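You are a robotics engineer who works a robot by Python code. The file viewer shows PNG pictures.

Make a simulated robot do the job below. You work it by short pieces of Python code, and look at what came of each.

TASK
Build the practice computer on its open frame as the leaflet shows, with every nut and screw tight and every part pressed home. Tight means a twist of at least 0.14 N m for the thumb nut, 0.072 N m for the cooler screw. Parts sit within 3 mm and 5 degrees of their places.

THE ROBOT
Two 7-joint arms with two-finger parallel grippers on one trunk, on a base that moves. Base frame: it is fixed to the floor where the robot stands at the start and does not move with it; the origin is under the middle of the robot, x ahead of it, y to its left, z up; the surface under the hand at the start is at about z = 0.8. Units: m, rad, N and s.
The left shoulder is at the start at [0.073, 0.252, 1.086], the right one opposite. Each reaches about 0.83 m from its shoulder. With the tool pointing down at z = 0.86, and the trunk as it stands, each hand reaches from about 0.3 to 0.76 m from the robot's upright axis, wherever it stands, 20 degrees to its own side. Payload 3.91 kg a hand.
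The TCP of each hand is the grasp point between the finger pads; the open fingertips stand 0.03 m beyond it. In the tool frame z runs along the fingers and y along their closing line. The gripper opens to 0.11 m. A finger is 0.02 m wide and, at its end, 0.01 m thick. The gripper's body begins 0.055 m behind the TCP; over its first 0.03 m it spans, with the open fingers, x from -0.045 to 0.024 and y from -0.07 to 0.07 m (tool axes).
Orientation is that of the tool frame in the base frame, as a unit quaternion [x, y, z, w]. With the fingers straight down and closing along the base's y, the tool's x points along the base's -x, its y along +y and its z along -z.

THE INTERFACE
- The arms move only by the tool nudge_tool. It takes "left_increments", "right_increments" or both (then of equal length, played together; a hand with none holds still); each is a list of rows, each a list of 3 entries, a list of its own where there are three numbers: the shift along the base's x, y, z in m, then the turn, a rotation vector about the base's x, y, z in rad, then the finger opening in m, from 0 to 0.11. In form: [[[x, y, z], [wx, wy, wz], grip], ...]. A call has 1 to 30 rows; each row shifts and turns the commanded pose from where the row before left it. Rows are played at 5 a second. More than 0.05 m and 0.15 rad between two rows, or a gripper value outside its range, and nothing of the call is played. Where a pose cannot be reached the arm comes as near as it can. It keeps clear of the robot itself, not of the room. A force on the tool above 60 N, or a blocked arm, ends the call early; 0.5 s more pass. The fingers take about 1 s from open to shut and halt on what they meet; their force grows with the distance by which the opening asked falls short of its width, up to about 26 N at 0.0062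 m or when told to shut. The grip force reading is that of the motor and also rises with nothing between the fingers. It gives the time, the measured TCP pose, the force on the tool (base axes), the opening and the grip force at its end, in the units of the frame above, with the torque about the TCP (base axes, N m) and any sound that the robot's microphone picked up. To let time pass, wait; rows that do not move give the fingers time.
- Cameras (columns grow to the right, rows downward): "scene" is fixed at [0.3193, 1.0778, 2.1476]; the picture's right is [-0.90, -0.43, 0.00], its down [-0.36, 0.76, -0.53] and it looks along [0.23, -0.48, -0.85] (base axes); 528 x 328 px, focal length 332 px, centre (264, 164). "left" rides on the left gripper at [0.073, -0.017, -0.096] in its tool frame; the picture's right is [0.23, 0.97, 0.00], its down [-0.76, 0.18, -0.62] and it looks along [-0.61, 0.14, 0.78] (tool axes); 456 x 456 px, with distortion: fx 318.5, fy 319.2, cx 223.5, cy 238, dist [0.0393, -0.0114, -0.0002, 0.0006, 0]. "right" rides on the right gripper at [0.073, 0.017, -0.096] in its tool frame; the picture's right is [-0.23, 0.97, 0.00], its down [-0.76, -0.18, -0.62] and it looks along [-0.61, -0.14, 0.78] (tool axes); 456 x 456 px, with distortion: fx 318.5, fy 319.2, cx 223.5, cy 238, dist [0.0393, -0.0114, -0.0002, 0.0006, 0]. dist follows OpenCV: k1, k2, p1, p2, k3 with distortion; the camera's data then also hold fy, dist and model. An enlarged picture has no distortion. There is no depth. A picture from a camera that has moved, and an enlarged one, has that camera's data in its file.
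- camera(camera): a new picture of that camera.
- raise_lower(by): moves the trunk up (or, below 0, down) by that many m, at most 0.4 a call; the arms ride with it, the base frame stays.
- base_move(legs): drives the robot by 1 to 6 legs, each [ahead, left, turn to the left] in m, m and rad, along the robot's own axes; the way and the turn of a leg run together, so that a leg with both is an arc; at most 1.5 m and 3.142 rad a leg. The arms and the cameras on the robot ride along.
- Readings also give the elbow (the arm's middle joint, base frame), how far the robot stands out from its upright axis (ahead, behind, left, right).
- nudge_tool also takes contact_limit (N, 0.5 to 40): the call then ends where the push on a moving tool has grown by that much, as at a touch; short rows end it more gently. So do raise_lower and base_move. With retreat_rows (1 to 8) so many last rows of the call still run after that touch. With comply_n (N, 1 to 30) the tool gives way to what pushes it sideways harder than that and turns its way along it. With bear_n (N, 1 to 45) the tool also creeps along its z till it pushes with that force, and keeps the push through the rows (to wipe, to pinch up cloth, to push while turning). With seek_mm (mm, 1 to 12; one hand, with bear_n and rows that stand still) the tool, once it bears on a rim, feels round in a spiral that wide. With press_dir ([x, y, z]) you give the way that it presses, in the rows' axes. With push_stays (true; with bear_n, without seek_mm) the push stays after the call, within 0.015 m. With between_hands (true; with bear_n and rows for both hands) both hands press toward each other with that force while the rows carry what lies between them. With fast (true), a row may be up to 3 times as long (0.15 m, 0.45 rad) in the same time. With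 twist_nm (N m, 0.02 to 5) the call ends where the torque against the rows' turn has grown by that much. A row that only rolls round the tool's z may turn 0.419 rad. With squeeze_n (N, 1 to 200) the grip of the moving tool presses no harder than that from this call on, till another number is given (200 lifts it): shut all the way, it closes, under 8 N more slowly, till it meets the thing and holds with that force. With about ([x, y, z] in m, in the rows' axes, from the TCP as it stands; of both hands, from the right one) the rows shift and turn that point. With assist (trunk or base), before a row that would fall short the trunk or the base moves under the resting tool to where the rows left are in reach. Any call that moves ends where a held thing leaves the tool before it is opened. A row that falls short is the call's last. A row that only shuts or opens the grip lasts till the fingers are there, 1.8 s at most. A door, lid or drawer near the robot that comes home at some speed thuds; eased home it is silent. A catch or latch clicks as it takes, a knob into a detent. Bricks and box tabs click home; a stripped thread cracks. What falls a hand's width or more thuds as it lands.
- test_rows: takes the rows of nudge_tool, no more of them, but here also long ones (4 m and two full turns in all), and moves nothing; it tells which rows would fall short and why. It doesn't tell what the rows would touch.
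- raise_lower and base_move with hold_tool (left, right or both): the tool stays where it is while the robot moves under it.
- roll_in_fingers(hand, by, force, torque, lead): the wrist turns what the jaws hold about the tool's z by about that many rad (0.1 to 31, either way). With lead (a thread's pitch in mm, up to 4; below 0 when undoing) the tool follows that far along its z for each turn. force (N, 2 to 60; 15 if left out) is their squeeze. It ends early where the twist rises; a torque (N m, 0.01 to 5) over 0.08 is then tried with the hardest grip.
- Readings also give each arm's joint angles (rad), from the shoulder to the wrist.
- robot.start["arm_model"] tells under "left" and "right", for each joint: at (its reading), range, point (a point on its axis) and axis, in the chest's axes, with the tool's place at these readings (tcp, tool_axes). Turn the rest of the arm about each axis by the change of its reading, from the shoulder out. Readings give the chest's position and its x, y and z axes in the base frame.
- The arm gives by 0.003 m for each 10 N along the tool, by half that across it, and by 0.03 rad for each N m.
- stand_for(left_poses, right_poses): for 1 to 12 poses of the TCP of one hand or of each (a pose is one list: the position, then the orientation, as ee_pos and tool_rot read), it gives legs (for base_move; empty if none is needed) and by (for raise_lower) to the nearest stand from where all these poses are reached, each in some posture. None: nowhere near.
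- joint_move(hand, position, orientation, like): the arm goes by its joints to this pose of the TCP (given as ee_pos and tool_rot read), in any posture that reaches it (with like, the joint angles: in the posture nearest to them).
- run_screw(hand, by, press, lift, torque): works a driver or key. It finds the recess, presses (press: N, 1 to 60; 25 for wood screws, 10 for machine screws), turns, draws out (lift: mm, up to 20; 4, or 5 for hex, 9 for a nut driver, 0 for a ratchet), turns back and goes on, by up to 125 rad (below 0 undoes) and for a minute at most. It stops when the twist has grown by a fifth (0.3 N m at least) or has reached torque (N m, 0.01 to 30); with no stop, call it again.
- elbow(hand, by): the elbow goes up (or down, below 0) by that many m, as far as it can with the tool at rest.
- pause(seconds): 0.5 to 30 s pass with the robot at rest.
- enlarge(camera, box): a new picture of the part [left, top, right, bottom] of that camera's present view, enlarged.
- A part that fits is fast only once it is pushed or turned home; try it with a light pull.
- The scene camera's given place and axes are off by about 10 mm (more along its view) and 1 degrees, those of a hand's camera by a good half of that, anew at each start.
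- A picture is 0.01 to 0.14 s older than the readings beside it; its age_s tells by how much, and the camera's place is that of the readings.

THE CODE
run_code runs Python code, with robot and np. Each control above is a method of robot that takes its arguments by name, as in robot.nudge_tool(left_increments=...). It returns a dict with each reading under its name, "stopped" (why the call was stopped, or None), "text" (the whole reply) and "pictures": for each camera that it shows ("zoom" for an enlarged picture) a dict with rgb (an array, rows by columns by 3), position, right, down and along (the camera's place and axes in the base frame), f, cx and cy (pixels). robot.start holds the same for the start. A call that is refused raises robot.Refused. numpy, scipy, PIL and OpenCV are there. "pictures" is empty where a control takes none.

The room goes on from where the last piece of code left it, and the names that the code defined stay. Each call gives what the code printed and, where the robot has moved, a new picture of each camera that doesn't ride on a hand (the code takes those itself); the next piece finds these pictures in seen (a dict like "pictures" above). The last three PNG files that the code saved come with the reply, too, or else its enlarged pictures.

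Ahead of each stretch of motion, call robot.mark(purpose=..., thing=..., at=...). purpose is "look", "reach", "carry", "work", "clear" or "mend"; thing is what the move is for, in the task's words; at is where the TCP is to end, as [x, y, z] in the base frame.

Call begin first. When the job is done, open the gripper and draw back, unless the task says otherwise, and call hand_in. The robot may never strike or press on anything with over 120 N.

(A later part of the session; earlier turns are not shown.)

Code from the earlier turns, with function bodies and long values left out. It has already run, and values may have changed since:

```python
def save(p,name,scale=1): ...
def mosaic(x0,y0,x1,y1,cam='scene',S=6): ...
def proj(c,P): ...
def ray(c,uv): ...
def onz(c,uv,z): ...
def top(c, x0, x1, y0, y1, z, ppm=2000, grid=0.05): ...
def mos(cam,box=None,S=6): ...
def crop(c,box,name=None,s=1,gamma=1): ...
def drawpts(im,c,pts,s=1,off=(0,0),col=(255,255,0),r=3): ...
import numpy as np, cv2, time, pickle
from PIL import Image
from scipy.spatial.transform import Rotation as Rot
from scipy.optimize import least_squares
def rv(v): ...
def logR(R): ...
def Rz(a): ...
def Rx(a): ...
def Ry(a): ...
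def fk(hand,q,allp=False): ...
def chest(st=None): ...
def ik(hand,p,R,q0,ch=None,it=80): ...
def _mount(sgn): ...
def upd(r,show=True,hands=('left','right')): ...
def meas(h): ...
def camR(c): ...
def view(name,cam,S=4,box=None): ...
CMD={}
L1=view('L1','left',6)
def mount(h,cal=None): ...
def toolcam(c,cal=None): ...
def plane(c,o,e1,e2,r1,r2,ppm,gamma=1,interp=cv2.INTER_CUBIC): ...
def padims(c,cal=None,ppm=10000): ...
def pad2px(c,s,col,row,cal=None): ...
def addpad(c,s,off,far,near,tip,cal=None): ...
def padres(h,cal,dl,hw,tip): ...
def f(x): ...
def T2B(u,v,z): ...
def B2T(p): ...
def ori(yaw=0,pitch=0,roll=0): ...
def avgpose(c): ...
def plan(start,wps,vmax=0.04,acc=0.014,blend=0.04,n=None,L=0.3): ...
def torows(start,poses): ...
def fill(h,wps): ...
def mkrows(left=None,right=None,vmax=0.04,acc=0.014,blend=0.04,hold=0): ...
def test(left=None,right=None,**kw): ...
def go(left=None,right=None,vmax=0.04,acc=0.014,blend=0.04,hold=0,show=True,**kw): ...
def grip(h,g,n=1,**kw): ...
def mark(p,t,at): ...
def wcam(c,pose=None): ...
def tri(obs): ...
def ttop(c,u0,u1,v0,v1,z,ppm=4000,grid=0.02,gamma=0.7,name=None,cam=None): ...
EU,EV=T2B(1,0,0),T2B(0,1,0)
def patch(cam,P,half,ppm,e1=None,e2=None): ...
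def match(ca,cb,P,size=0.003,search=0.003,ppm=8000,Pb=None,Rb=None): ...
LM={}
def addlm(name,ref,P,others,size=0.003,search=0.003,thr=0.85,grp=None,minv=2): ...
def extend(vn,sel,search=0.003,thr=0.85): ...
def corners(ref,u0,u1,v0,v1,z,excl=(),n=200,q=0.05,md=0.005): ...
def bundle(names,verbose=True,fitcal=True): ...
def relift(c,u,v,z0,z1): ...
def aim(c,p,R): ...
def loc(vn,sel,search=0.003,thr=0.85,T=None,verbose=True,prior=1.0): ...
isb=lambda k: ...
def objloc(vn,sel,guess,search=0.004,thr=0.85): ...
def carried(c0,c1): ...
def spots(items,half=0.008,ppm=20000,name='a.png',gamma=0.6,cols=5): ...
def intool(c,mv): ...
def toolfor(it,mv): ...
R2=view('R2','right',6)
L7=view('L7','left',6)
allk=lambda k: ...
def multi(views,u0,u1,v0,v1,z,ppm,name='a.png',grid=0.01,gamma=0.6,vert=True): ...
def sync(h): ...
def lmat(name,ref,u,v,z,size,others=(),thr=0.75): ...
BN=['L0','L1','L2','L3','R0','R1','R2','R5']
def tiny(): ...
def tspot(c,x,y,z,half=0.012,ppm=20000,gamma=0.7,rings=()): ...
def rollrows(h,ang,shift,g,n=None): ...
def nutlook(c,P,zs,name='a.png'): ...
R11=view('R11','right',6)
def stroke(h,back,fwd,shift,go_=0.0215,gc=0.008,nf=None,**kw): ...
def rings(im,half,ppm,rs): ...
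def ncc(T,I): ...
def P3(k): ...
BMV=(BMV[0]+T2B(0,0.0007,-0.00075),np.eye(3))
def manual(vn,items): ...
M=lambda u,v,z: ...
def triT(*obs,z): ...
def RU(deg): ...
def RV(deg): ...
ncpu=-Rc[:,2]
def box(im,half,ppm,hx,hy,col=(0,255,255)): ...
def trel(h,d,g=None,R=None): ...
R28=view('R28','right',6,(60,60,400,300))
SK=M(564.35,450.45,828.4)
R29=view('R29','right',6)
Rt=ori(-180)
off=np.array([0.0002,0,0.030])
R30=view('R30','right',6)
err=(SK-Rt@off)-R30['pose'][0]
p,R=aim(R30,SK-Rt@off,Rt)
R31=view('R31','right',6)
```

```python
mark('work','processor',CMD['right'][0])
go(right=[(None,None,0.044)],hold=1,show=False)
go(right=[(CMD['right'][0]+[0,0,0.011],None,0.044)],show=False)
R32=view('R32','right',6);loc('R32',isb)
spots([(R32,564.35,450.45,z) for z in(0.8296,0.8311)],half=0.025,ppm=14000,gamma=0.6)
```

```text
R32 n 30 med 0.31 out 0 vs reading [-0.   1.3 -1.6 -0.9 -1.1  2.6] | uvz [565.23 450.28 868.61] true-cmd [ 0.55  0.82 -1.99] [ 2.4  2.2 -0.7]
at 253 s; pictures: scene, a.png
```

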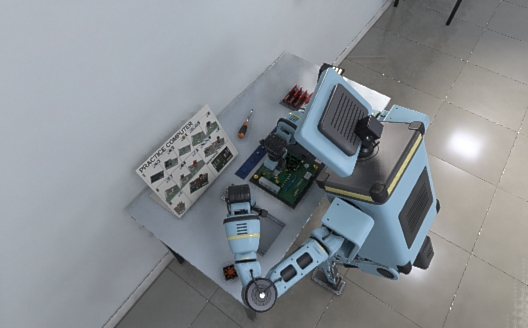

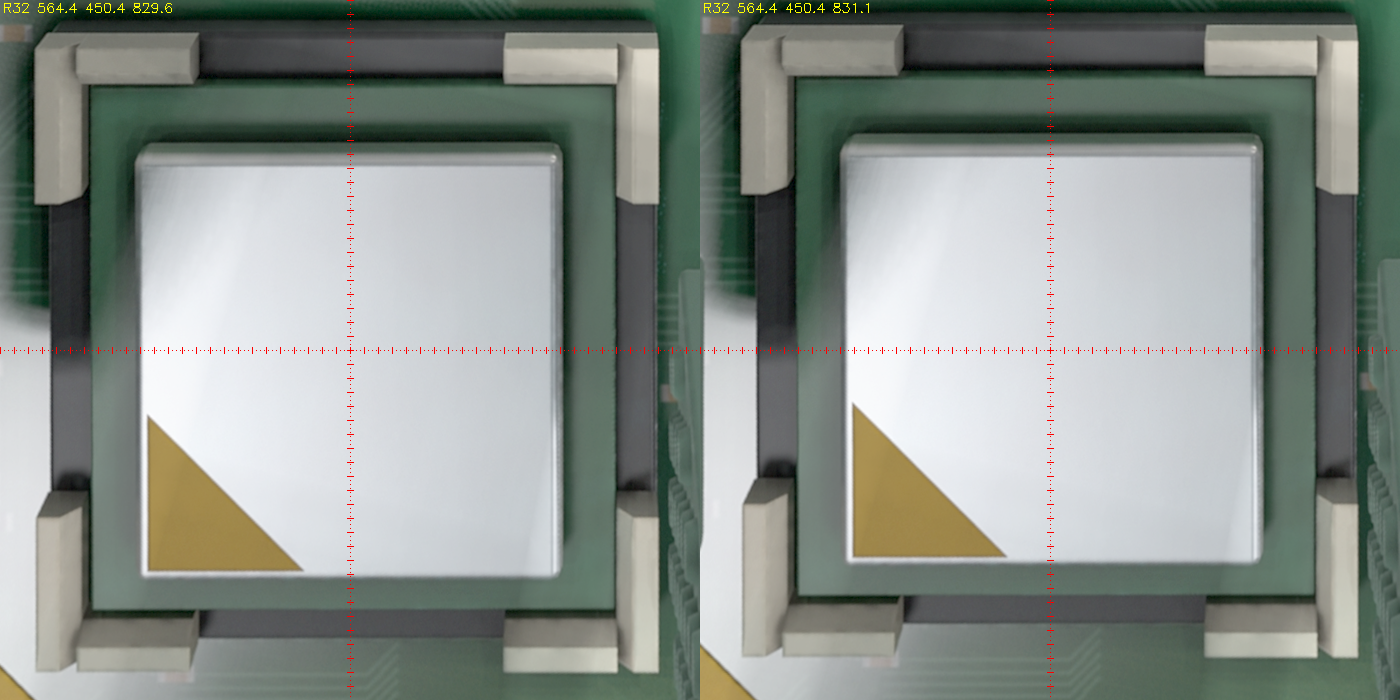

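```python
p,R=aim(R32,SK+[0,0,0.0365],ori(-180))
go(right=[(p,R,0.0)],hold=1,show=False,squeeze_n=200)
r=go(right=[(p+[0,0,-0.007],R,0.0)],vmax=0.0012,acc=0.002,contact_limit=12)
R33=view('R33','right',6,(0,0,456,200));loc('R33',isb)
multi([L1,L7],0.585,0.71,0.575,0.70,0.8035,7000,'a.png',vert=False)
multi([L1,L7],0.585,0.71,0.575,0.70,0.83,7000,'b.png',vert=False)
```

```text
t 255.4 stopped: None
   right joints allow a turn about the tool's z of : [1.571, -4.538]
   right [0.6312, 0.3522, 0.864] F [2.2, -1.7, 8.5] M [0.01, -0.04, 0.02] w 0.0001 gf 20.6
   err right uvz mm [1.4 0.9 4.1] mrad [-1. -0. -7.] at uvz [0.5652 0.4506 0.864 ]
R33 n 17 med 0.25 out 0 vs reading [-0.3  0.3 -1.1  0.4  0.5  0.9] | uvz [564.64 450.12 862.16] true-cmd [0.84 0.49 2.27] [-0.8  0.7 -6.3]
at 255 s; pictures: scene, a.png, b.png
```

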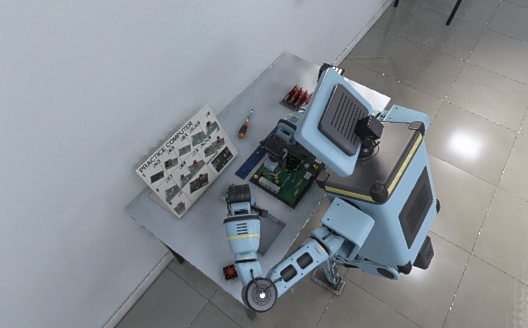

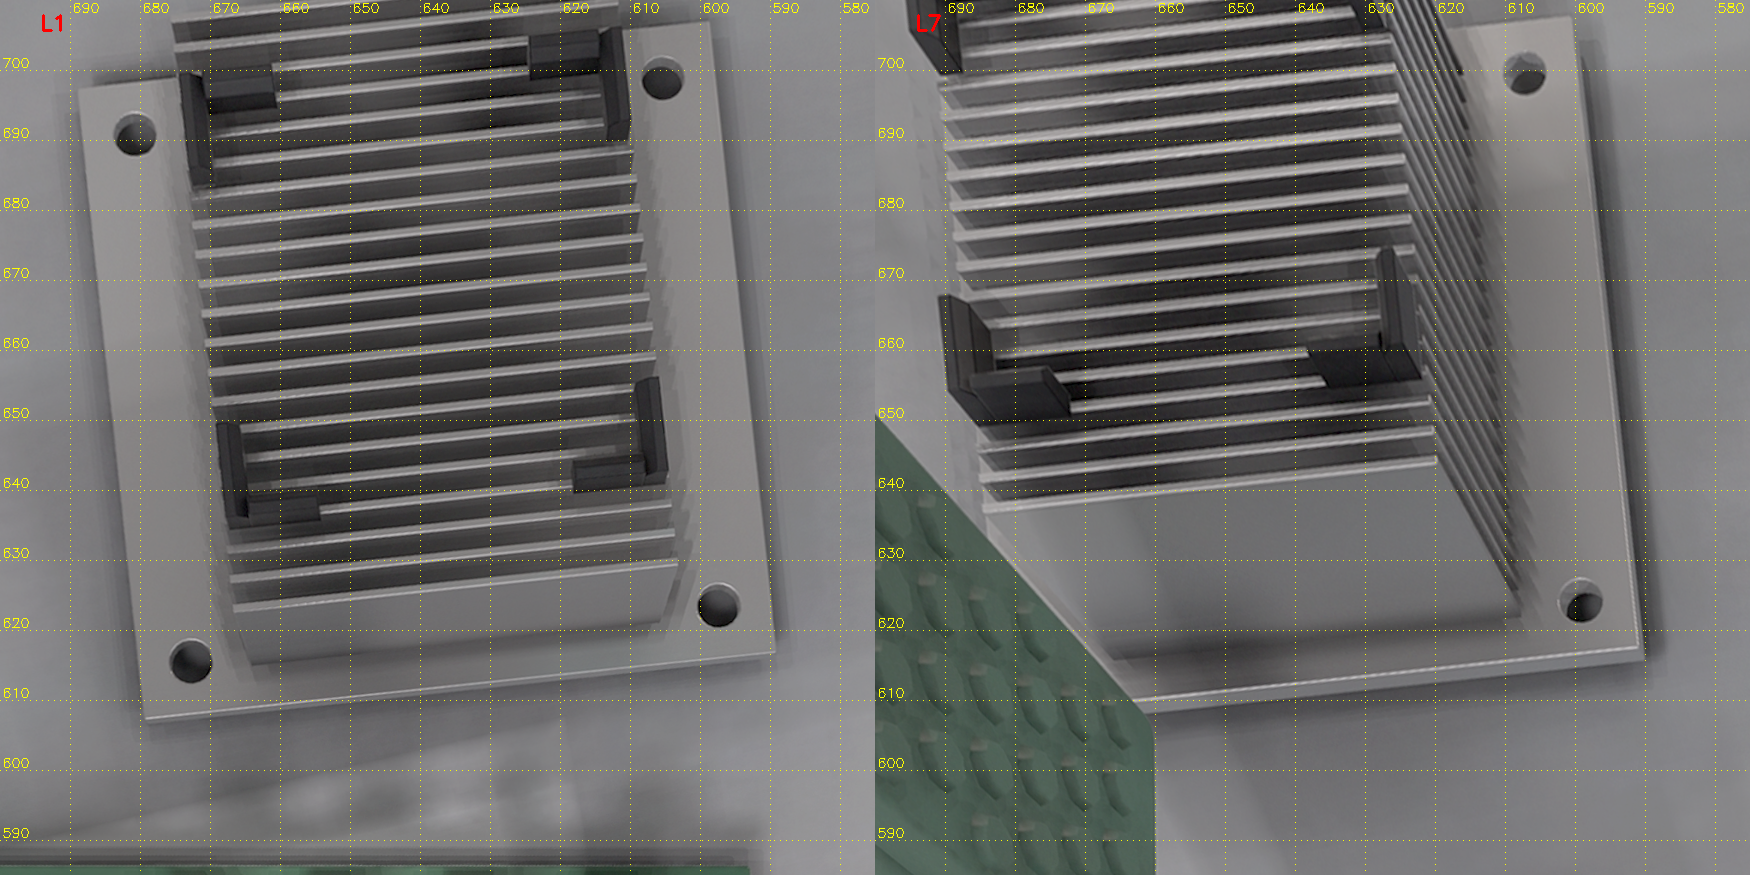

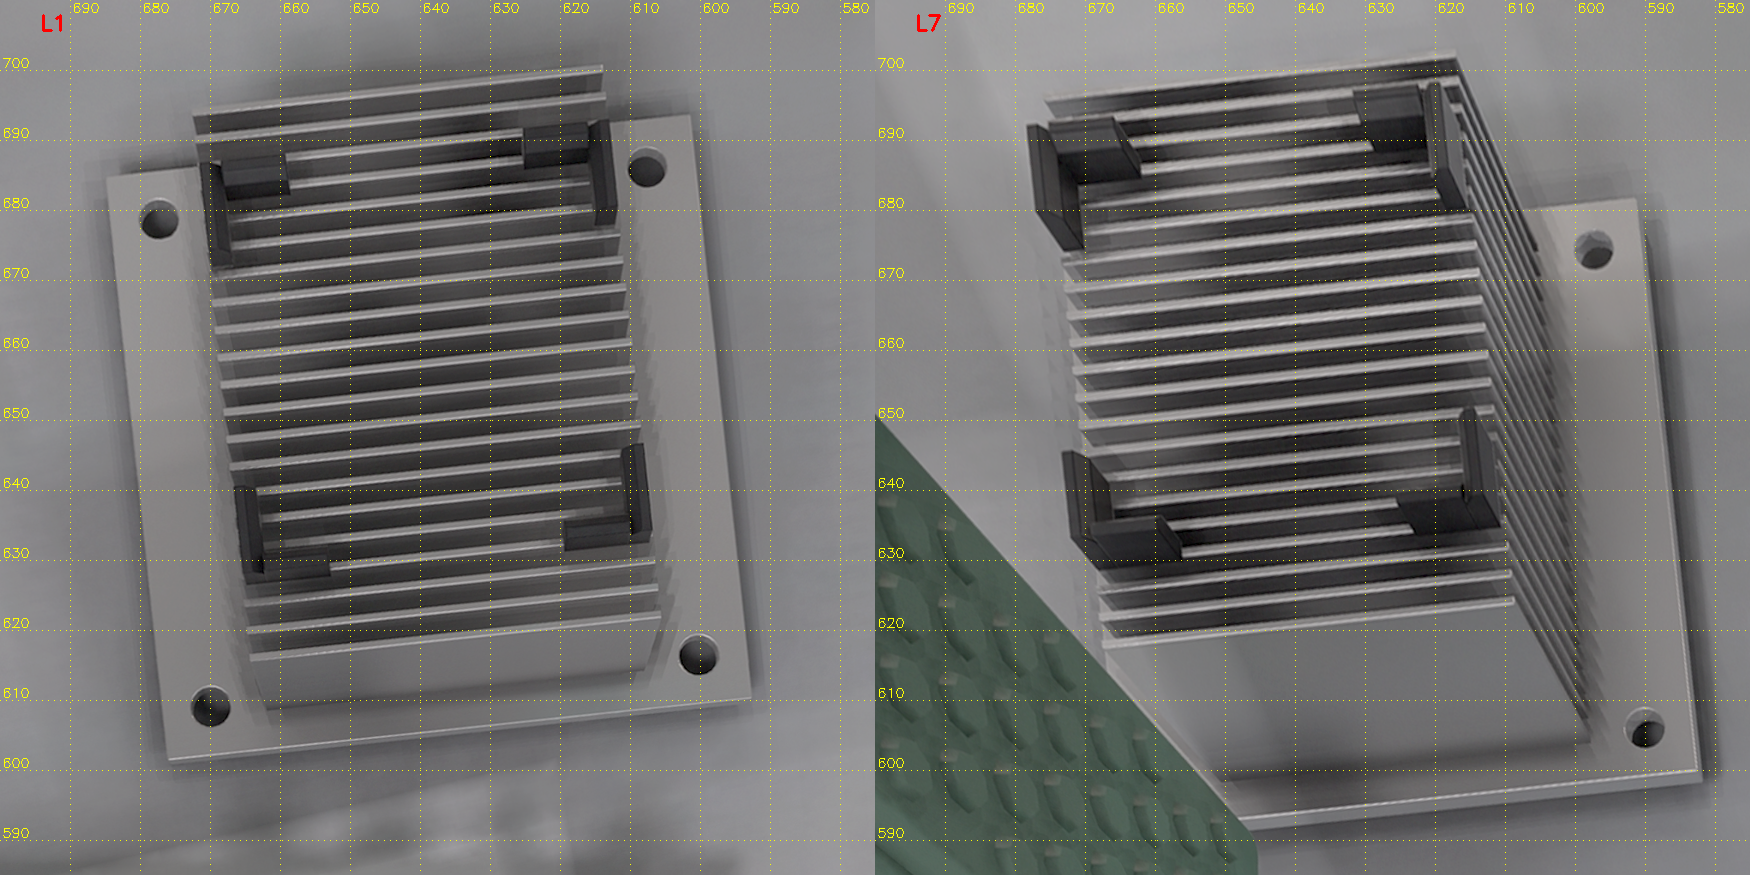

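```python
hFR=triT((L1,623.6,597.4),(L7,624.2,599.2),z=803.5);hBR=triT((L1,699,605.4),(L7,699.4,607.2),z=803.5)
hFL=relift(L1,615.5,672.7,0.8035,hFR[2]);hBL=relift(L1,690.8,680.7,0.8035,hFR[2])
SKC=(hFR+hBR+hFL+hBL)/4;e=B2T(hBR+hBL-hFR-hFL);yawS=np.degrees(np.arctan2(e[1],e[0]));print(B2T(SKC),yawS,np.linalg.norm(hFL-hFR))
ft=triT((L1,622.2,605.8),(L7,624.2,608.8),z=830)
mark('reach','cooler',SKC+[0,0,0.04])
p=CMD['right'][0]
s0=LM['scr0']['P']
go(right=[(p+[0,0,0.05],None,0.01),([s0[0],s0[1],0.91],ori(-90),0.02)],left=[(SKC+T2B(-0.03,0.03,0.15),ori(yawS),0.075),(SKC+[0,0,0.09],ori(yawS),0.075)],blend=0.03)
L8=view('L8','left',6)
def rectlook(c,P,Rw,half,ppm,hx,hy):
    po,Ro=c.get('pose') or avgpose(c);q=Ro.T@(P-po);print('in tool',q*1e3,'rot',logR(Ro.T@Rw)*1e3)
    return box(tspot(c,*q,half,ppm),half,ppm,hx,hy)
Image.fromarray(rectlook(L8,SKC,ori(yawS),0.05,10000,0.0375,0.0375)).save('a.png')
```

```text
[622.52 597.97 806.43] [np.float64(0.38), np.float64(0.38)]
[697.33 605.95 806.17] [np.float64(0.47), np.float64(0.47)]
[0.656  0.6392 0.8064] 6.0768389447854005 0.074815170849158
[620.5  606.46 835.23] [np.float64(0.28), np.float64(0.28)]
t 259.2 stopped: None
   left joints allow a turn about the tool's z of : [4.014, -1.92]
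   right joints allow a turn about the tool's z of : [3.491, -2.269]
   left [0.7515, 0.5232, 0.8973] F [0.4, -0.1, 0.0] M [-0.03, 0.0, 0.02] w 0.0741 gf 0.1
   right [0.7377, 0.1586, 0.9092] F [0.5, 0.1, -0.3] M [0.03, 0.02, -0.02] w 0.0197 gf 0.0
   err left uvz mm [-0.1 -0.2  0.9] mrad [ 3. -4. -2.] at uvz [0.656  0.6389 0.8973]
   err right uvz mm [ 1.2 -0.3 -0.8] mrad [-2.  7. -3.] at uvz [0.7019 0.277  0.9092]
in tool [ 0.1687 -0.5694 89.9005] rot [ 2.6372  5.9057 -0.5177]
at 259 s; pictures: scene, a.png
```

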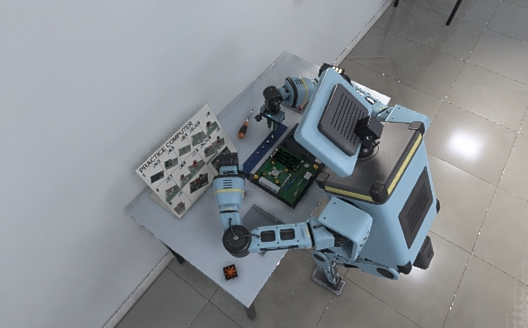

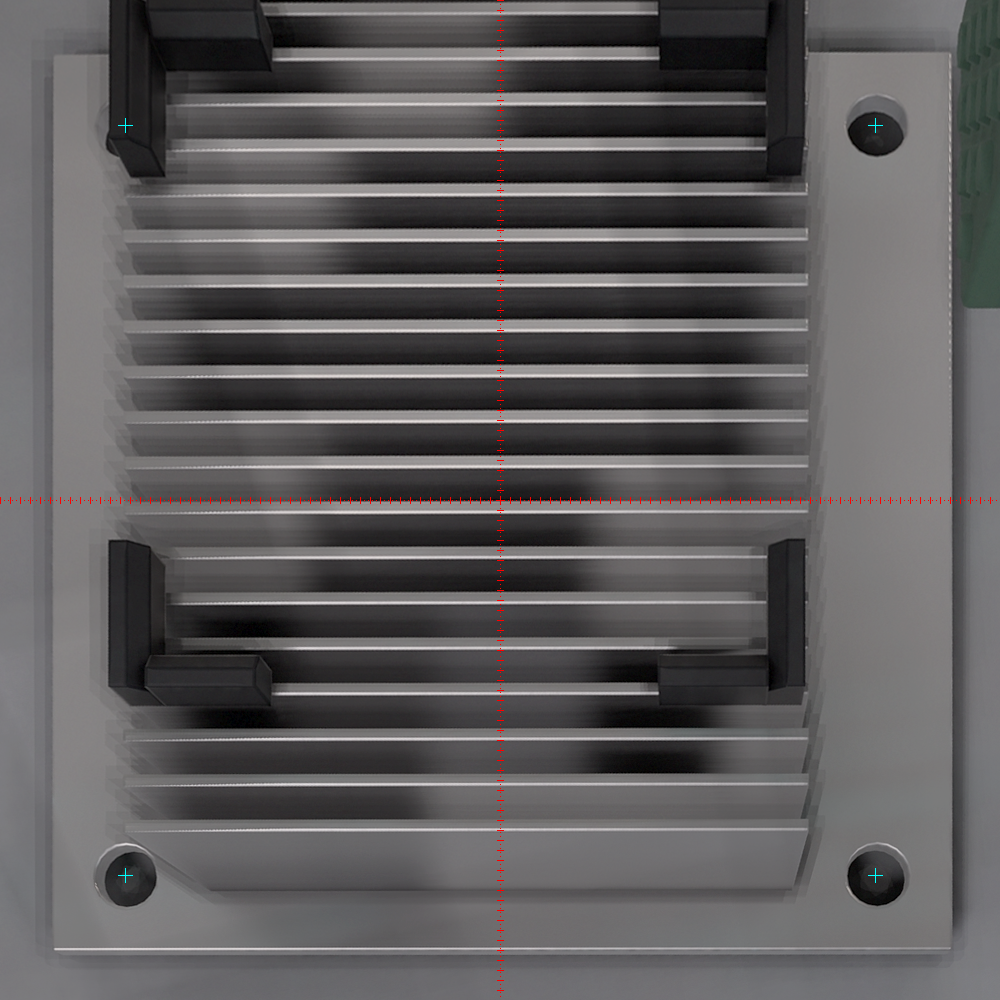

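```python
go(left=[trel('left',(0.1,-0.8,51.3),0.068)],vmax=0.025,acc=0.008,show=False)
grip('left',0.045,squeeze_n=200)
mark('carry','cooler',SK+[0,0,0.05])
PC=(LM['post0']['P']+LM['post1']['P'])/2+BMV[0]-EU*0.0375;print(B2T(PC))
p=CMD['left'][0]
go(left=[(p+[0,0,0.085],None,None),([PC[0],PC[1],0.93],ori(0),None),([PC[0],PC[1],0.890],ori(0),None)],vmax=0.035,acc=0.01,blend=0.035)
L9=view('L9','left',6);loc('L9',isb)
Image.fromarray(box(tspot(L9,0,0,0.0386,0.05,10000),0.05,10000,0.0375,0.0375)).save('a.png')
```

```text
t 261.5 stopped: None
   left_mean force : [0.23, 0.21, 0.89]
   right_mean force : [0.18, 0.01, 0.16]
   left joints allow a turn about the tool's z of : [4.014, -1.92]
   left [0.7504, 0.5231, 0.8451] F [0.3, -0.5, 2.1] M [-0.03, 0.02, -0.01] w 0.0576 gf 26.3
[0.5645 0.4505 0.8364]
t 264.5 stopped: None
   left joints allow a turn about the tool's z of : [4.363, -1.571]
   left [0.6312, 0.3522, 0.8894] F [-0.6, 0.7, -1.8] M [-0.01, 0.0, 0.0] w 0.0576 gf 26.1
   err left uvz mm [ 0.7  0.  -0.6] mrad [-6. -2.  4.] at uvz [0.5652 0.4506 0.8894]
L9 n 9 med 0.16 out 0 vs reading [ 0.1  0.6 -0.8  0.2 -0.1  0.7] | uvz [564.85 451.68 888.34] true-cmd [ 0.33  1.17 -1.66] [-4.2 -3.2  6.1]
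at 265 s; pictures: scene, a.png
```

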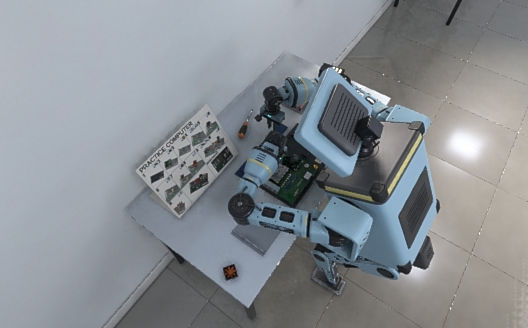

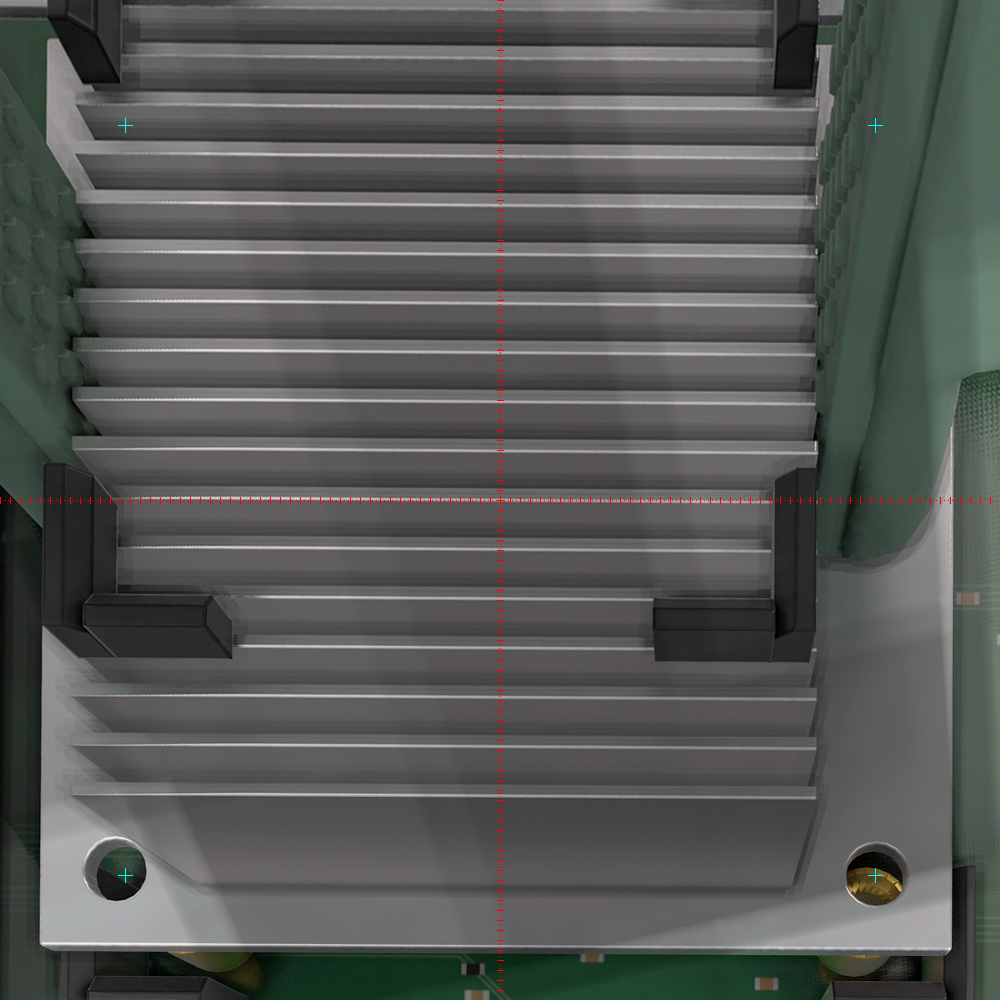

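```python
def tpx(c,x,y,z,half,ppm,col,row): return proj(toolcam(c),[x-half+row/ppm,y+half-col/ppm,z])
def pnp(c,model,px,t0,R0=np.eye(3),rp=0.02):
    tc=toolcam(c);model=np.array(model,float);px=np.array(px)
    res=lambda d:np.r_[(proj(tc,model@(rv(d[3:])@R0).T+t0+d[:3])-px).ravel()/1.5,d[3:]/rp]
    s=least_squares(res,np.zeros(6),x_scale=1e-3);print('pnp t',(t0+s.x[:3])*1e3,'rot',s.x[3:]*1e3,'res',(s.fun[:-3]*1.5).round(1))
    return t0+s.x[:3],rv(s.x[3:])@R0
a=(L9,0,0,0.0386,0.05,10000)
t,Rr=pnp(L9,[(.0375,.0375,0),(.0375,-.0375,0),(.045,.045,0),(.045,-.045,0),(-.045,.045,0)],[tpx(*a,114,869),tpx(*a,877,874.5),tpx(*a,40,943),tpx(*a,952,949),tpx(*a,47,40)],np.array([0,0,0.0386]))
def place(c,t,Rr,P,Rw):
    "tool pose that puts the held frame (t,Rr in tool) at P,Rw; as commanded pose"
    R=Rw@Rr.T;return aim(c,P-R@t,R)
p,R=place(L9,t,Rr,PC+[0,0,0.003],ori(0));print(B2T(p),logR(R@CMD['left'][1].T))
```

```text
pnp t [ 0.0372 -0.1221 37.3863] rot [-10.8879  13.3383   3.7644] res [-2.7 -0.   0.6  1.7  2.6 -1.1  0.1 -0.9 -0.9  0.4]
[0.5637 0.4499 0.8784] [-0.0083 -0.0089 -0.0024]
at 265 s; pictures: none, as the robot has not moved
```

```python
p,R=place(L9,t,rv(logR(Rr)*[0.5,0.5,1]),PC+[0,0,0.003],ori(0))
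go(left=[(p+[0,0,0.005],R)],vmax=0.008,acc=0.005,show=False)
go(left=[(p+[0,0,-0.004],R)],vmax=0.0012,acc=0.002,contact_limit=7)
L10=view('L10','left',6);loc('L10',isb)
ttop(L10,0.51,0.56,0.395,0.505,0.8394,10000,0.01,name='a.png');
```

```text
t 267.1 stopped: None
   left joints allow a turn about the tool's z of : [4.363, -1.571]
   left [0.629, 0.352, 0.8777] F [-0.6, 2.1, 4.1] M [-0.14, 0.25, -0.08] w 0.0576 gf 25.9
   err left uvz mm [-0.9  0.3  3.3] mrad [-2. -1.  6.] at uvz [0.5631 0.45   0.8777]
L10 n 9 med 0.3 out 0 vs reading [ 0.3 -0.1 -0.9 -0.1 -0.5  0.2] | uvz [564.3  450.54 876.38] true-cmd [0.33 0.87 1.96] [-1.9 -3.2  7.4]
at 267 s; pictures: scene, a.png
```

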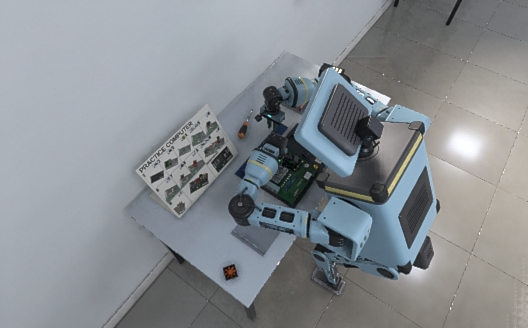

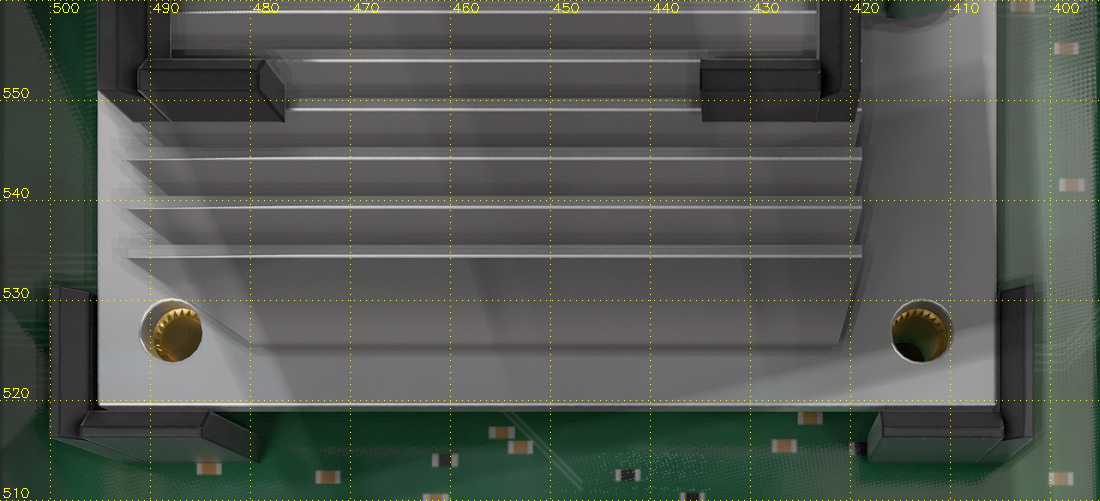

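```python
mark('clear','cooler',T2B(0.55,0.68,0.97))
p=CMD['left'][0]
go(left=[(p+[0,0,0.0015],None,0.067)],hold=1,show=False)
SCR=[M(700.25,277.1+40*i,819.7) for i in range(4)]
Rs=ori(-90)
go(left=[(p+[0,0,0.06],None,None),(T2B(0.55,0.68,0.97),ori(0),0.067)],right=[(SCR[0]-Rs@np.array([0.005,0,0.040]),Rs,0.018)],blend=0.02)
R34=view('R34','right',6)
spots([(R34,700.25,277.1,0.8197),(R34,700.25,317.1,0.8197),(R11,700.25,277.1,0.8197),(R2,700.25,277.1,0.8197),(R2,700.25,277.1,0.8115)],half=0.009,ppm=18000)
save(R34,'b.png',0.3)
```

```text
t 270.0 stopped: None
   left joints allow a turn about the tool's z of : [4.014, -1.92]
   right joints allow a turn about the tool's z of : [3.665, -2.269]
   left [0.6529, 0.5819, 0.9721] F [0.9, -0.2, 0.2] M [-0.02, -0.03, -0.01] w 0.0667 gf 0.0
   right [0.7359, 0.1544, 0.8576] F [-0.7, 0.2, 0.6] M [0.04, 0.0, 0.01] w 0.0188 gf 0.1
   err left uvz mm [-0.9  0.7  2.1] mrad [-2. -6.  4.] at uvz [0.5491 0.6807 0.9721]
   err right uvz mm [ 0.6  0.4 -2.1] mrad [-2.  4. -3.] at uvz [0.7008 0.2725 0.8576]
at 270 s; pictures: scene, a.png, b.png
```

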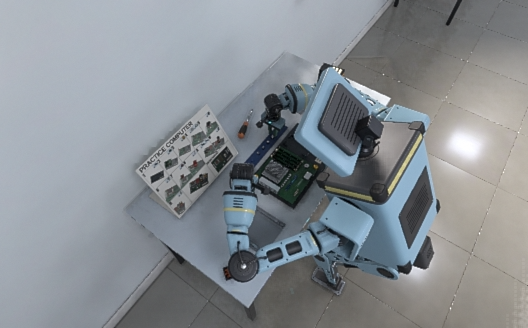

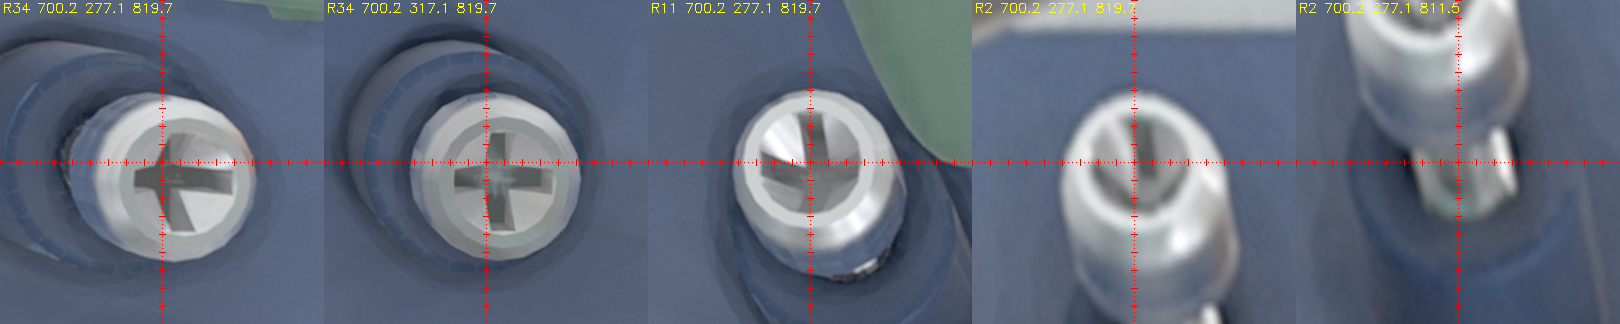

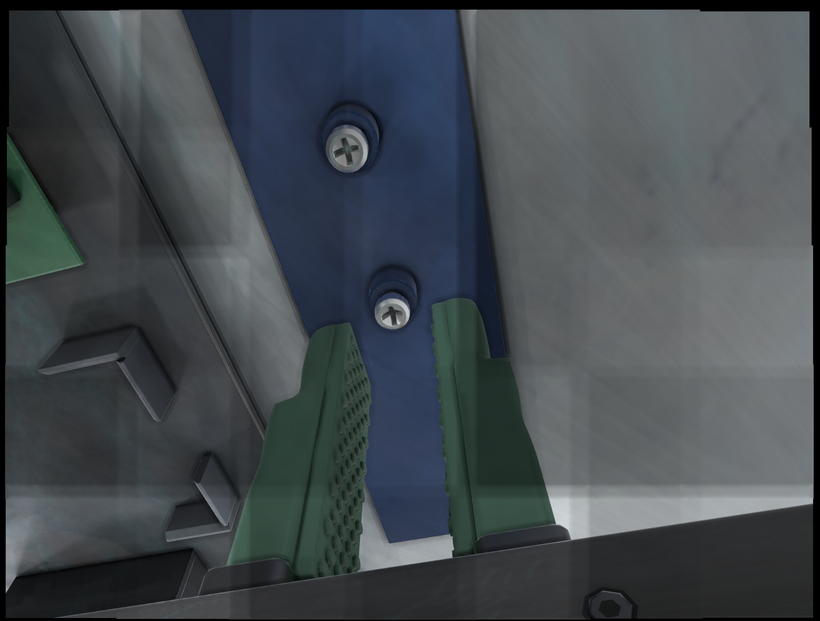

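```python
def avgpose(c):
    p=(c['tool'][0]+c['meas'][0])/2
    R=Rot.from_matrix([c['tool'][1],c['meas'][1]]).mean().as_matrix()
    if c['name'] not in BN: p=p+np.array([0,0,-0.0012 if c['cam']=='right' else -0.0007])
    return p,R
# keep the old picture geometry for the picks made above
R34['pose']=((R34['tool'][0]+R34['meas'][0])/2,avgpose(R34)[1])
manual('R34',[(SCR[0],M(699.45,275.65,819.7)),(SCR[1],M(699.45,316.2,819.7))])
for k in('scr0','scr1','scr2','scr3'): LM[k]['size']=0
mark('reach','cooler screw',SCR[0]+[0,0,0.0235])
p,R=aim(R34,SCR[0]-Rs@np.array([0.005,0,0.0235]),Rs)
go(right=[(p,R,0.017)],vmax=0.01,acc=0.005,show=False)
R35=view('R35','right',6,(120,40,360,280))
grip('right',0.0,squeeze_n=15)
HOL={'FR':M(527.0,413.0,839.4),'BR':M(602.0,413.0,839.4),'FL':M(527.0,488.0,839.4),'BL':M(602.0,488.0,839.4)}
tp=HOL['FR']-Rs@np.array([0.005,0,0.0235+0.0165+0.008])
mark('carry','cooler screw',tp-[0,0,0.012])
go(right=[(p+[0,0,0.07],None,None),(tp+T2B(0.02,-0.02,0.03),None,None),(tp,Rs,None)],vmax=0.035,acc=0.01,blend=0.025)
R36=view('R36','right',6);loc('R36',isb)
Image.fromarray(np.hstack([tspot(c,0.005,0,0.0235,0.014,15000,rings=(0.0032,)) for c in(R35,R36)])).save('a.png');save(R36,'b.png',0.35)
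```

```text
R34 px [ 0.  -0.6  0.2  0.1] vs reading [ 0.6  0.5 -0.4  0.1 -0.1 -0.1] [700.7117 272.1886 856.738 ] true-cmd [ 0.4617  0.0886 -2.962 ]
t 271.9 stopped: None
   left_mean force : [0.31, -0.1, -0.17]
   right_mean force : [-0.12, 0.08, -0.18]
   right joints allow a turn about the tool's z of : [3.665, -2.269]
   right [0.7338, 0.1557, 0.8452] F [0.0, 0.9, -0.5] M [-0.02, -0.03, -0.01] w 0.0082 gf 17.3
t 274.8 stopped: None
   right joints allow a turn about the tool's z of : [2.967, -2.967]
   right [0.5863, 0.3178, 0.8872] F [-0.1, 0.0, 0.0] M [-0.01, -0.04, 0.01] w 0.0081 gf 17.3
   err right uvz mm [-0.5  1.3 -0.2] mrad [-6.  2.  3.] at uvz [0.5265 0.4093 0.8872]
R36 n 42 med 0.23 out 0 vs reading [ 0.1 -0.1 -0.4  1.6 -2.8  2. ] | uvz [526.95 409.23 885.12] true-cmd [-0.05  1.23 -2.28] [-3.8  0.2  4. ]
at 275 s; pictures: scene, a.png, b.png
```

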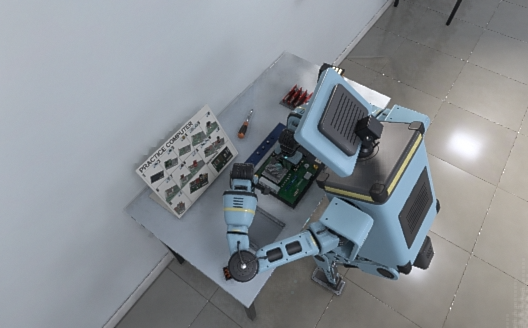

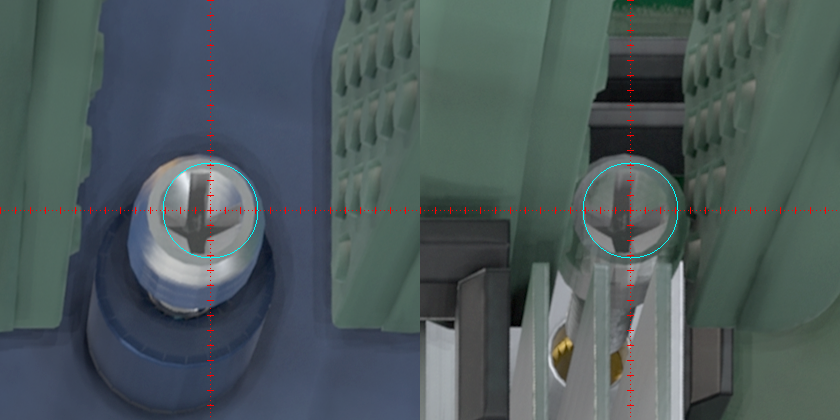

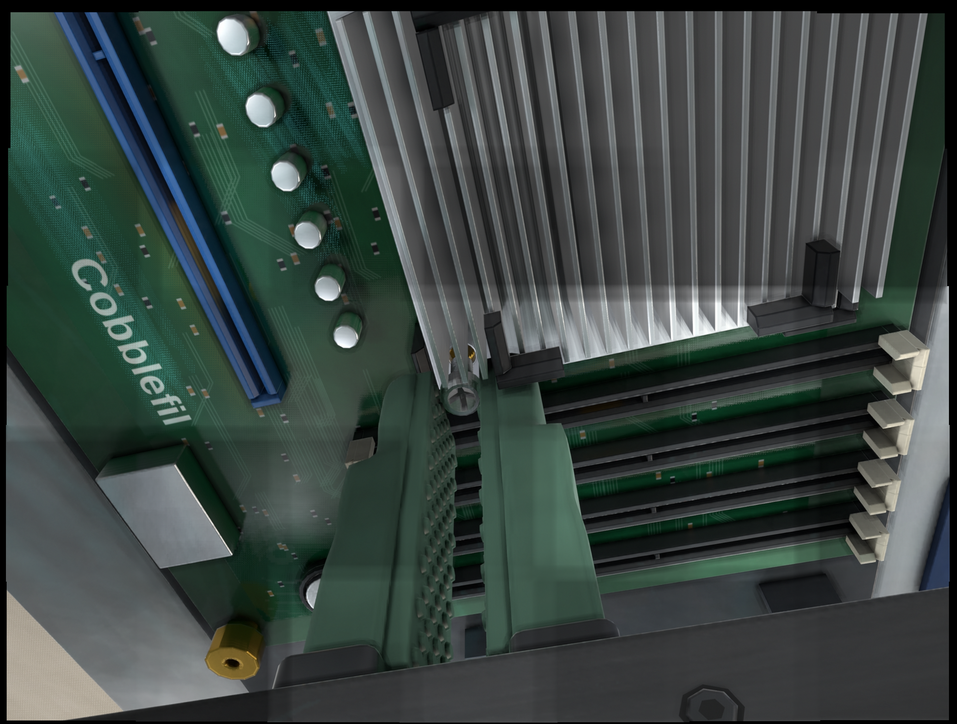

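```python
def setscrew(c,key,xo,yo=0):
    tgt=HOL[key]-Rs@np.array([xo,yo,0.040])
    p,R=aim(c,tgt,Rs)
    go(right=[(p+[0,0,0.002],R)],vmax=0.008,acc=0.005,show=False)
    c2=view(c['name']+'b','right',4);loc(c2['name'],isb)
    p,R=aim(c2,tgt,Rs);print('lateral',B2T(tgt-c2['pose'][0])*1e3)
    go(right=[(p+[0,0,0.0008],R),(p+[0,0,-0.011],R)],vmax=0.0012,acc=0.002,blend=0.0005,contact_limit=2.5)
    c3=view(c['name']+'c','right',6);loc(c3['name'],isb)
    print('head top z',(c3['pose'][0][2]-0.0235)*1e3)
    return c3
R37=setscrew(R36,'FR',0.005)
Image.fromarray(tspot(R37,0.005,0,0.0235,0.018,15000,rings=(0.0032,))).save('a.png')
```

```text
R36b n 40 med 0.19 out 0 vs reading [ 0.1  1.2 -0.1  0.9 -1.   1.3] | uvz [526.46 407.53 881.33] true-cmd [-0.59  0.75 -2.35] [-7.5  0.6 -0.5]
lateral [ 0.5402  0.4706 -1.9339]
t 278.2 stopped: stopped in row 11 (right hand): the force on the tool changed by as much as was asked; the commanded pose now lies on the row's line, as far along as the tool got
   right joints allow a turn about the tool's z of : [2.967, -2.967]
   stopped in row 11 (right hand) : the force on the tool changed by as much as was asked; the commanded pose now lies on the row's line, as far along as the tool got
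   right [0.5866, 0.3164, 0.872] F [0.3, 0.3, -0.1] M [0.02, 0.03, -0.01] w 0.0081 gf 17.8
   err right uvz mm [-0.5  0.7  1.3] mrad [-1.  3. -5.] at uvz [0.527 0.408 0.872]
R36c n 38 med 0.23 out 0 vs reading [-0.7  0.6  0.3  1.4 -2.3  1.1] | uvz [526.76 408.09 871.58] true-cmd [-0.29  0.13 -0.42] [ 1.5  0.4 -5.4]
head top z 848.0808367838746
at 278 s; pictures: scene, a.png
```

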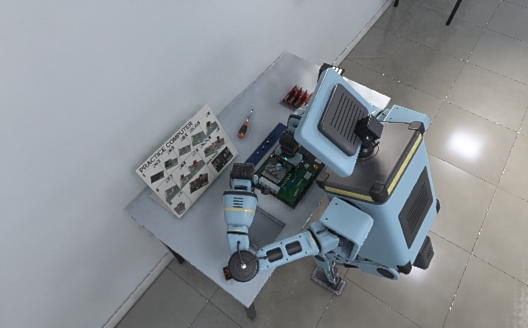

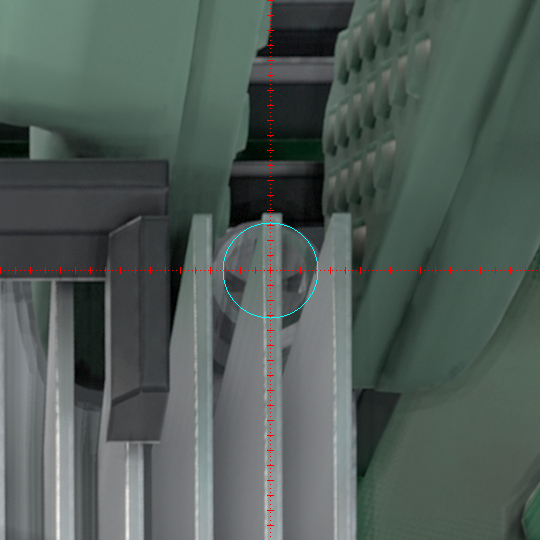

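```python
def findhead(c,P,search=0.004):
    "screw head near P, by the look of the first one"
    ca=wcam(R34);cb=wcam(c)
    px,v=match(ca,cb,SCR[0],0.0042,search,Pb=P)
    return onz(cb,px,P[2]),v
def inhand(c,xo):
    ref=toolcam(R35);cur=toolcam(c);e1=np.array([1.,0,0]);e2=np.array([0,1.,0])
    T=patch(ref,np.array([0.00505,0.00065,0.0235]),32,8000,e1,e2);I=patch(cur,np.array([xo,0,0.0235]),32+20,8000,e1,e2)
    d,v=ncc(T,I);return (None if d is None else np.array([xo,0])+d/8000),v
def fetch(i,key,xo,tag):
    mark('reach','cooler screw',SCR[i]+[0,0,0.0235])
    go(right=[(None,None,0.0145)],hold=1,show=False)
    p0=CMD['right'][0];pre=SCR[i]-Rs@np.array([xo,0,0.036])
    go(right=[(p0+[0,0,0.05],None,None),([pre[0],pre[1],0.915],Rs,0.018),(pre,Rs,0.018)],blend=0.025,acc=0.01,vmax=0.035,show=False)
    c=view(tag+'a','right',6,(60,0,400,280));c['pose']=avgpose(c)
    Q,v=findhead(c,SCR[i]);print('head off',B2T(Q-SCR[i])*1e3,v)
    assert v>0.5
    c['pose']=(c['pose'][0]+SCR[i]-Q,c['pose'][1])
    p,R=aim(c,SCR[i]-Rs@np.array([xo,0,0.0235]),Rs)
    go(right=[(p,R,0.017)],vmax=0.01,acc=0.005,show=False)
    grip('right',0.0,squeeze_n=15)
    tp=HOL[key]-Rs@np.array([xo,0,0.040+0.010])
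    mark('carry','cooler screw',tp-[0,0,0.017])
    go(right=[(p+[0,0,0.085],None,None),([tp[0],tp[1],0.935],None,None),(tp,Rs,None)],vmax=0.035,acc=0.01,blend=0.025,show=False)
    c=view(tag+'b','right',6);loc(c['name'],isb);print('in hand',inhand(c,xo))
    Image.fromarray(np.hstack([tspot(c,xo,0,0.0235,0.014,15000,rings=(0.0032,)),cv2.resize(c['rgb'],(555,420),interpolation=cv2.INTER_AREA)])).save('a.png')
    return c
c=fetch(1,'BR',0.005,'R38')
```

```text
head off [-0.095  0.21   0.   ] 0.9339696168899536
t 283.6 stopped: None
   left_mean force : [0.16, -0.06, -0.08]
   right_mean force : [-0.16, 0.2, -0.08]
   right joints allow a turn about the tool's z of : [3.665, -2.443]
   right [0.7429, 0.1946, 0.8445] F [0.4, 0.0, 1.2] M [0.01, -0.01, -0.01] w 0.0082 gf 18.9
R38b n 12 med 0.15 out 0 vs reading [ 0.4  1.   0.3  0.4 -0.4  0.9] | uvz [601.19 406.44 889.86] true-cmd [-0.81 -1.56  0.46] [ 1.2  4.6 -5.2]
in hand (array([0.0041, 0.0002]), 0.6060886383056641)
at 286 s; pictures: scene, a.png
```

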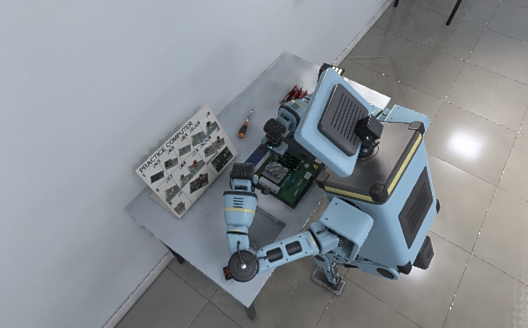

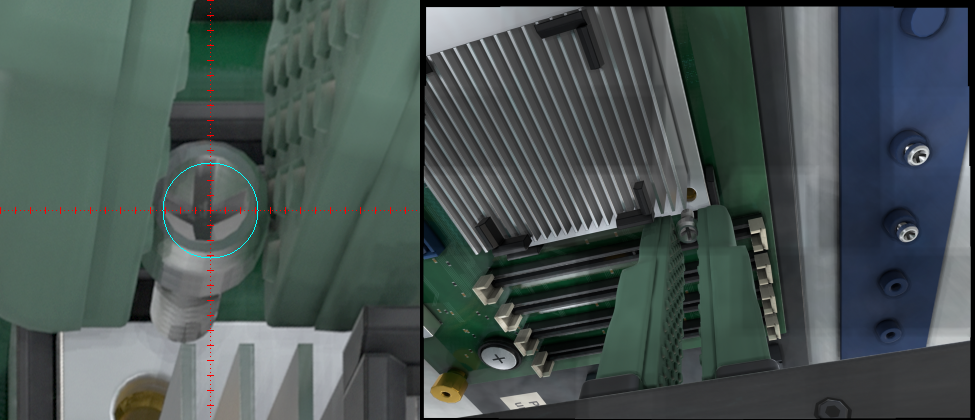

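```python
c=setscrew(c,'BR',0.0041)
assert c['pose'][0][2]<0.8745
c=fetch(2,'FL',-0.005,'R39')
```

```text
R38bb n 10 med 0.23 out 0 vs reading [-0.2  1.2 -0.2  1.2 -0.8  1.2] | uvz [601.96 409.94 880.28] true-cmd [-0.85 -0.52 -0.65] [-5.1  2.9 -1.9]
lateral [ 0.0366 -1.0417 -0.8828]
t 289.9 stopped: stopped in row 12 (right hand): the force on the tool changed by as much as was asked; the commanded pose now lies on the row's line, as far along as the tool got
   right joints allow a turn about the tool's z of : [3.316, -2.793]
   stopped in row 12 (right hand) : the force on the tool changed by as much as was asked; the commanded pose now lies on the row's line, as far along as the tool got
   right [0.661, 0.3049, 0.8727] F [-1.3, 2.2, 0.1] M [0.01, 0.04, 0.01] w 0.0082 gf 15.2
   err right uvz mm [-0.5 -0.7  3.6] mrad [-1.  7.  4.] at uvz [0.6023 0.4088 0.8727]
R38bc n 7 med 0.18 out 0 vs reading [ 0.   0.3 -0.2  0.4 -0.4  0.8] | uvz [602.01 408.94 871.36] true-cmd [-0.31  0.17 -1.34] [-2.4  8.2  3.6]
head top z 847.8569519712568
head off [-0.6968  0.171   0.    ] 0.7191684246063232
t 295.0 stopped: None
   left_mean force : [0.12, -0.53, 0.02]
   right_mean force : [0.05, -0.31, 0.26]
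   right joints allow a turn about the tool's z of : [3.665, -2.443]
   right [0.7493, 0.243, 0.8429] F [-0.8, 0.1, 0.3] M [-0.02, -0.01, 0.0] w 0.0082 gf 18.0
R39b n 33 med 0.25 out 0 vs reading [ 0.3 -0.   0.5  4.9 -1.   0.6] | uvz [526.97 491.61 889.2 ] true-cmd [-0.03 -1.39 -0.2 ] [-1.5  1.8 -1.8]
in hand (array([-0.005 , -0.0009]), 0.2428109049797058)
at 298 s; pictures: scene, a.png
```

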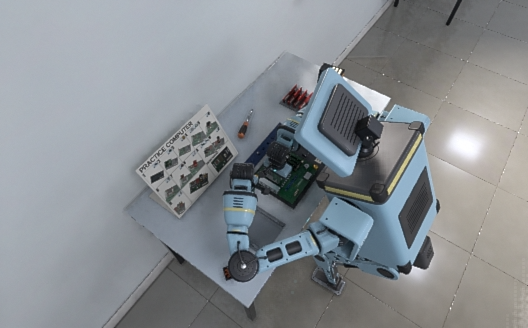

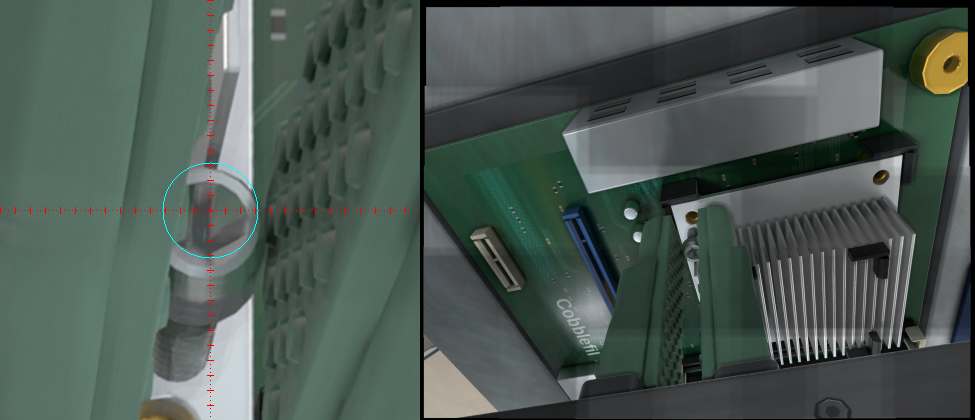

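```python
c=setscrew(c,'FL',-0.0045)
assert c['pose'][0][2]<0.8745
c=fetch(3,'BL',-0.005,'R40')
```

```text
R39bb n 30 med 0.23 out 0 vs reading [-0.2  0.4 -0.9  2.1 -0.7  1.9] | uvz [528.23 494.   881.01] true-cmd [ 1.21  0.11 -0.59] [-5.7  1.6 -3.4]
lateral [-1.234  -1.4981 -1.6112]
t 301.6 stopped: stopped in row 10 (right hand): the force on the tool changed by as much as was asked; the commanded pose now lies on the row's line, as far along as the tool got
   right joints allow a turn about the tool's z of : [2.967, -2.967]
   stopped in row 10 (right hand) : the force on the tool changed by as much as was asked; the commanded pose now lies on the row's line, as far along as the tool got
   right [0.5996, 0.4001, 0.8737] F [1.0, -0.3, 0.4] M [0.01, -0.03, -0.02] w 0.0082 gf 18.1
   err right uvz mm [0.4 0.3 4.7] mrad [-4.  3. -5.] at uvz [0.5262 0.4927 0.8737]
R39bc n 29 med 0.26 out 0 vs reading [ 0.7  0.2 -0.6  2.4 -2.2  1.6] | uvz [526.81 492.71 871.91] true-cmd [ 0.61  0.05 -1.79] [-2.3  0.4 -4.5]
head top z 848.4120935533787
head off [-1.3151 -0.1627  0.    ] 0.7398494482040405
t 307.4 stopped: None
   left_mean force : [-0.1, -0.41, -0.28]
   right_mean force : [0.11, -0.07, 0.17]
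   right joints allow a turn about the tool's z of : [3.491, -2.443]
   right [0.7564, 0.2844, 0.8443] F [-0.4, 0.3, 0.2] M [-0.01, -0.02, -0.04] w 0.0085 gf 16.4
R40b n 29 med 0.15 out 0 vs reading [ 0.2  0.8 -0.7  0.6 -0.6  1.2] | uvz [601.67 491.68 887.23] true-cmd [-0.33 -1.32 -2.17] [-1.4  5.1 -4.2]
in hand (array([-0.0065,  0.0005]), 0.33104851841926575)
at 310 s; pictures: scene, a.png
```

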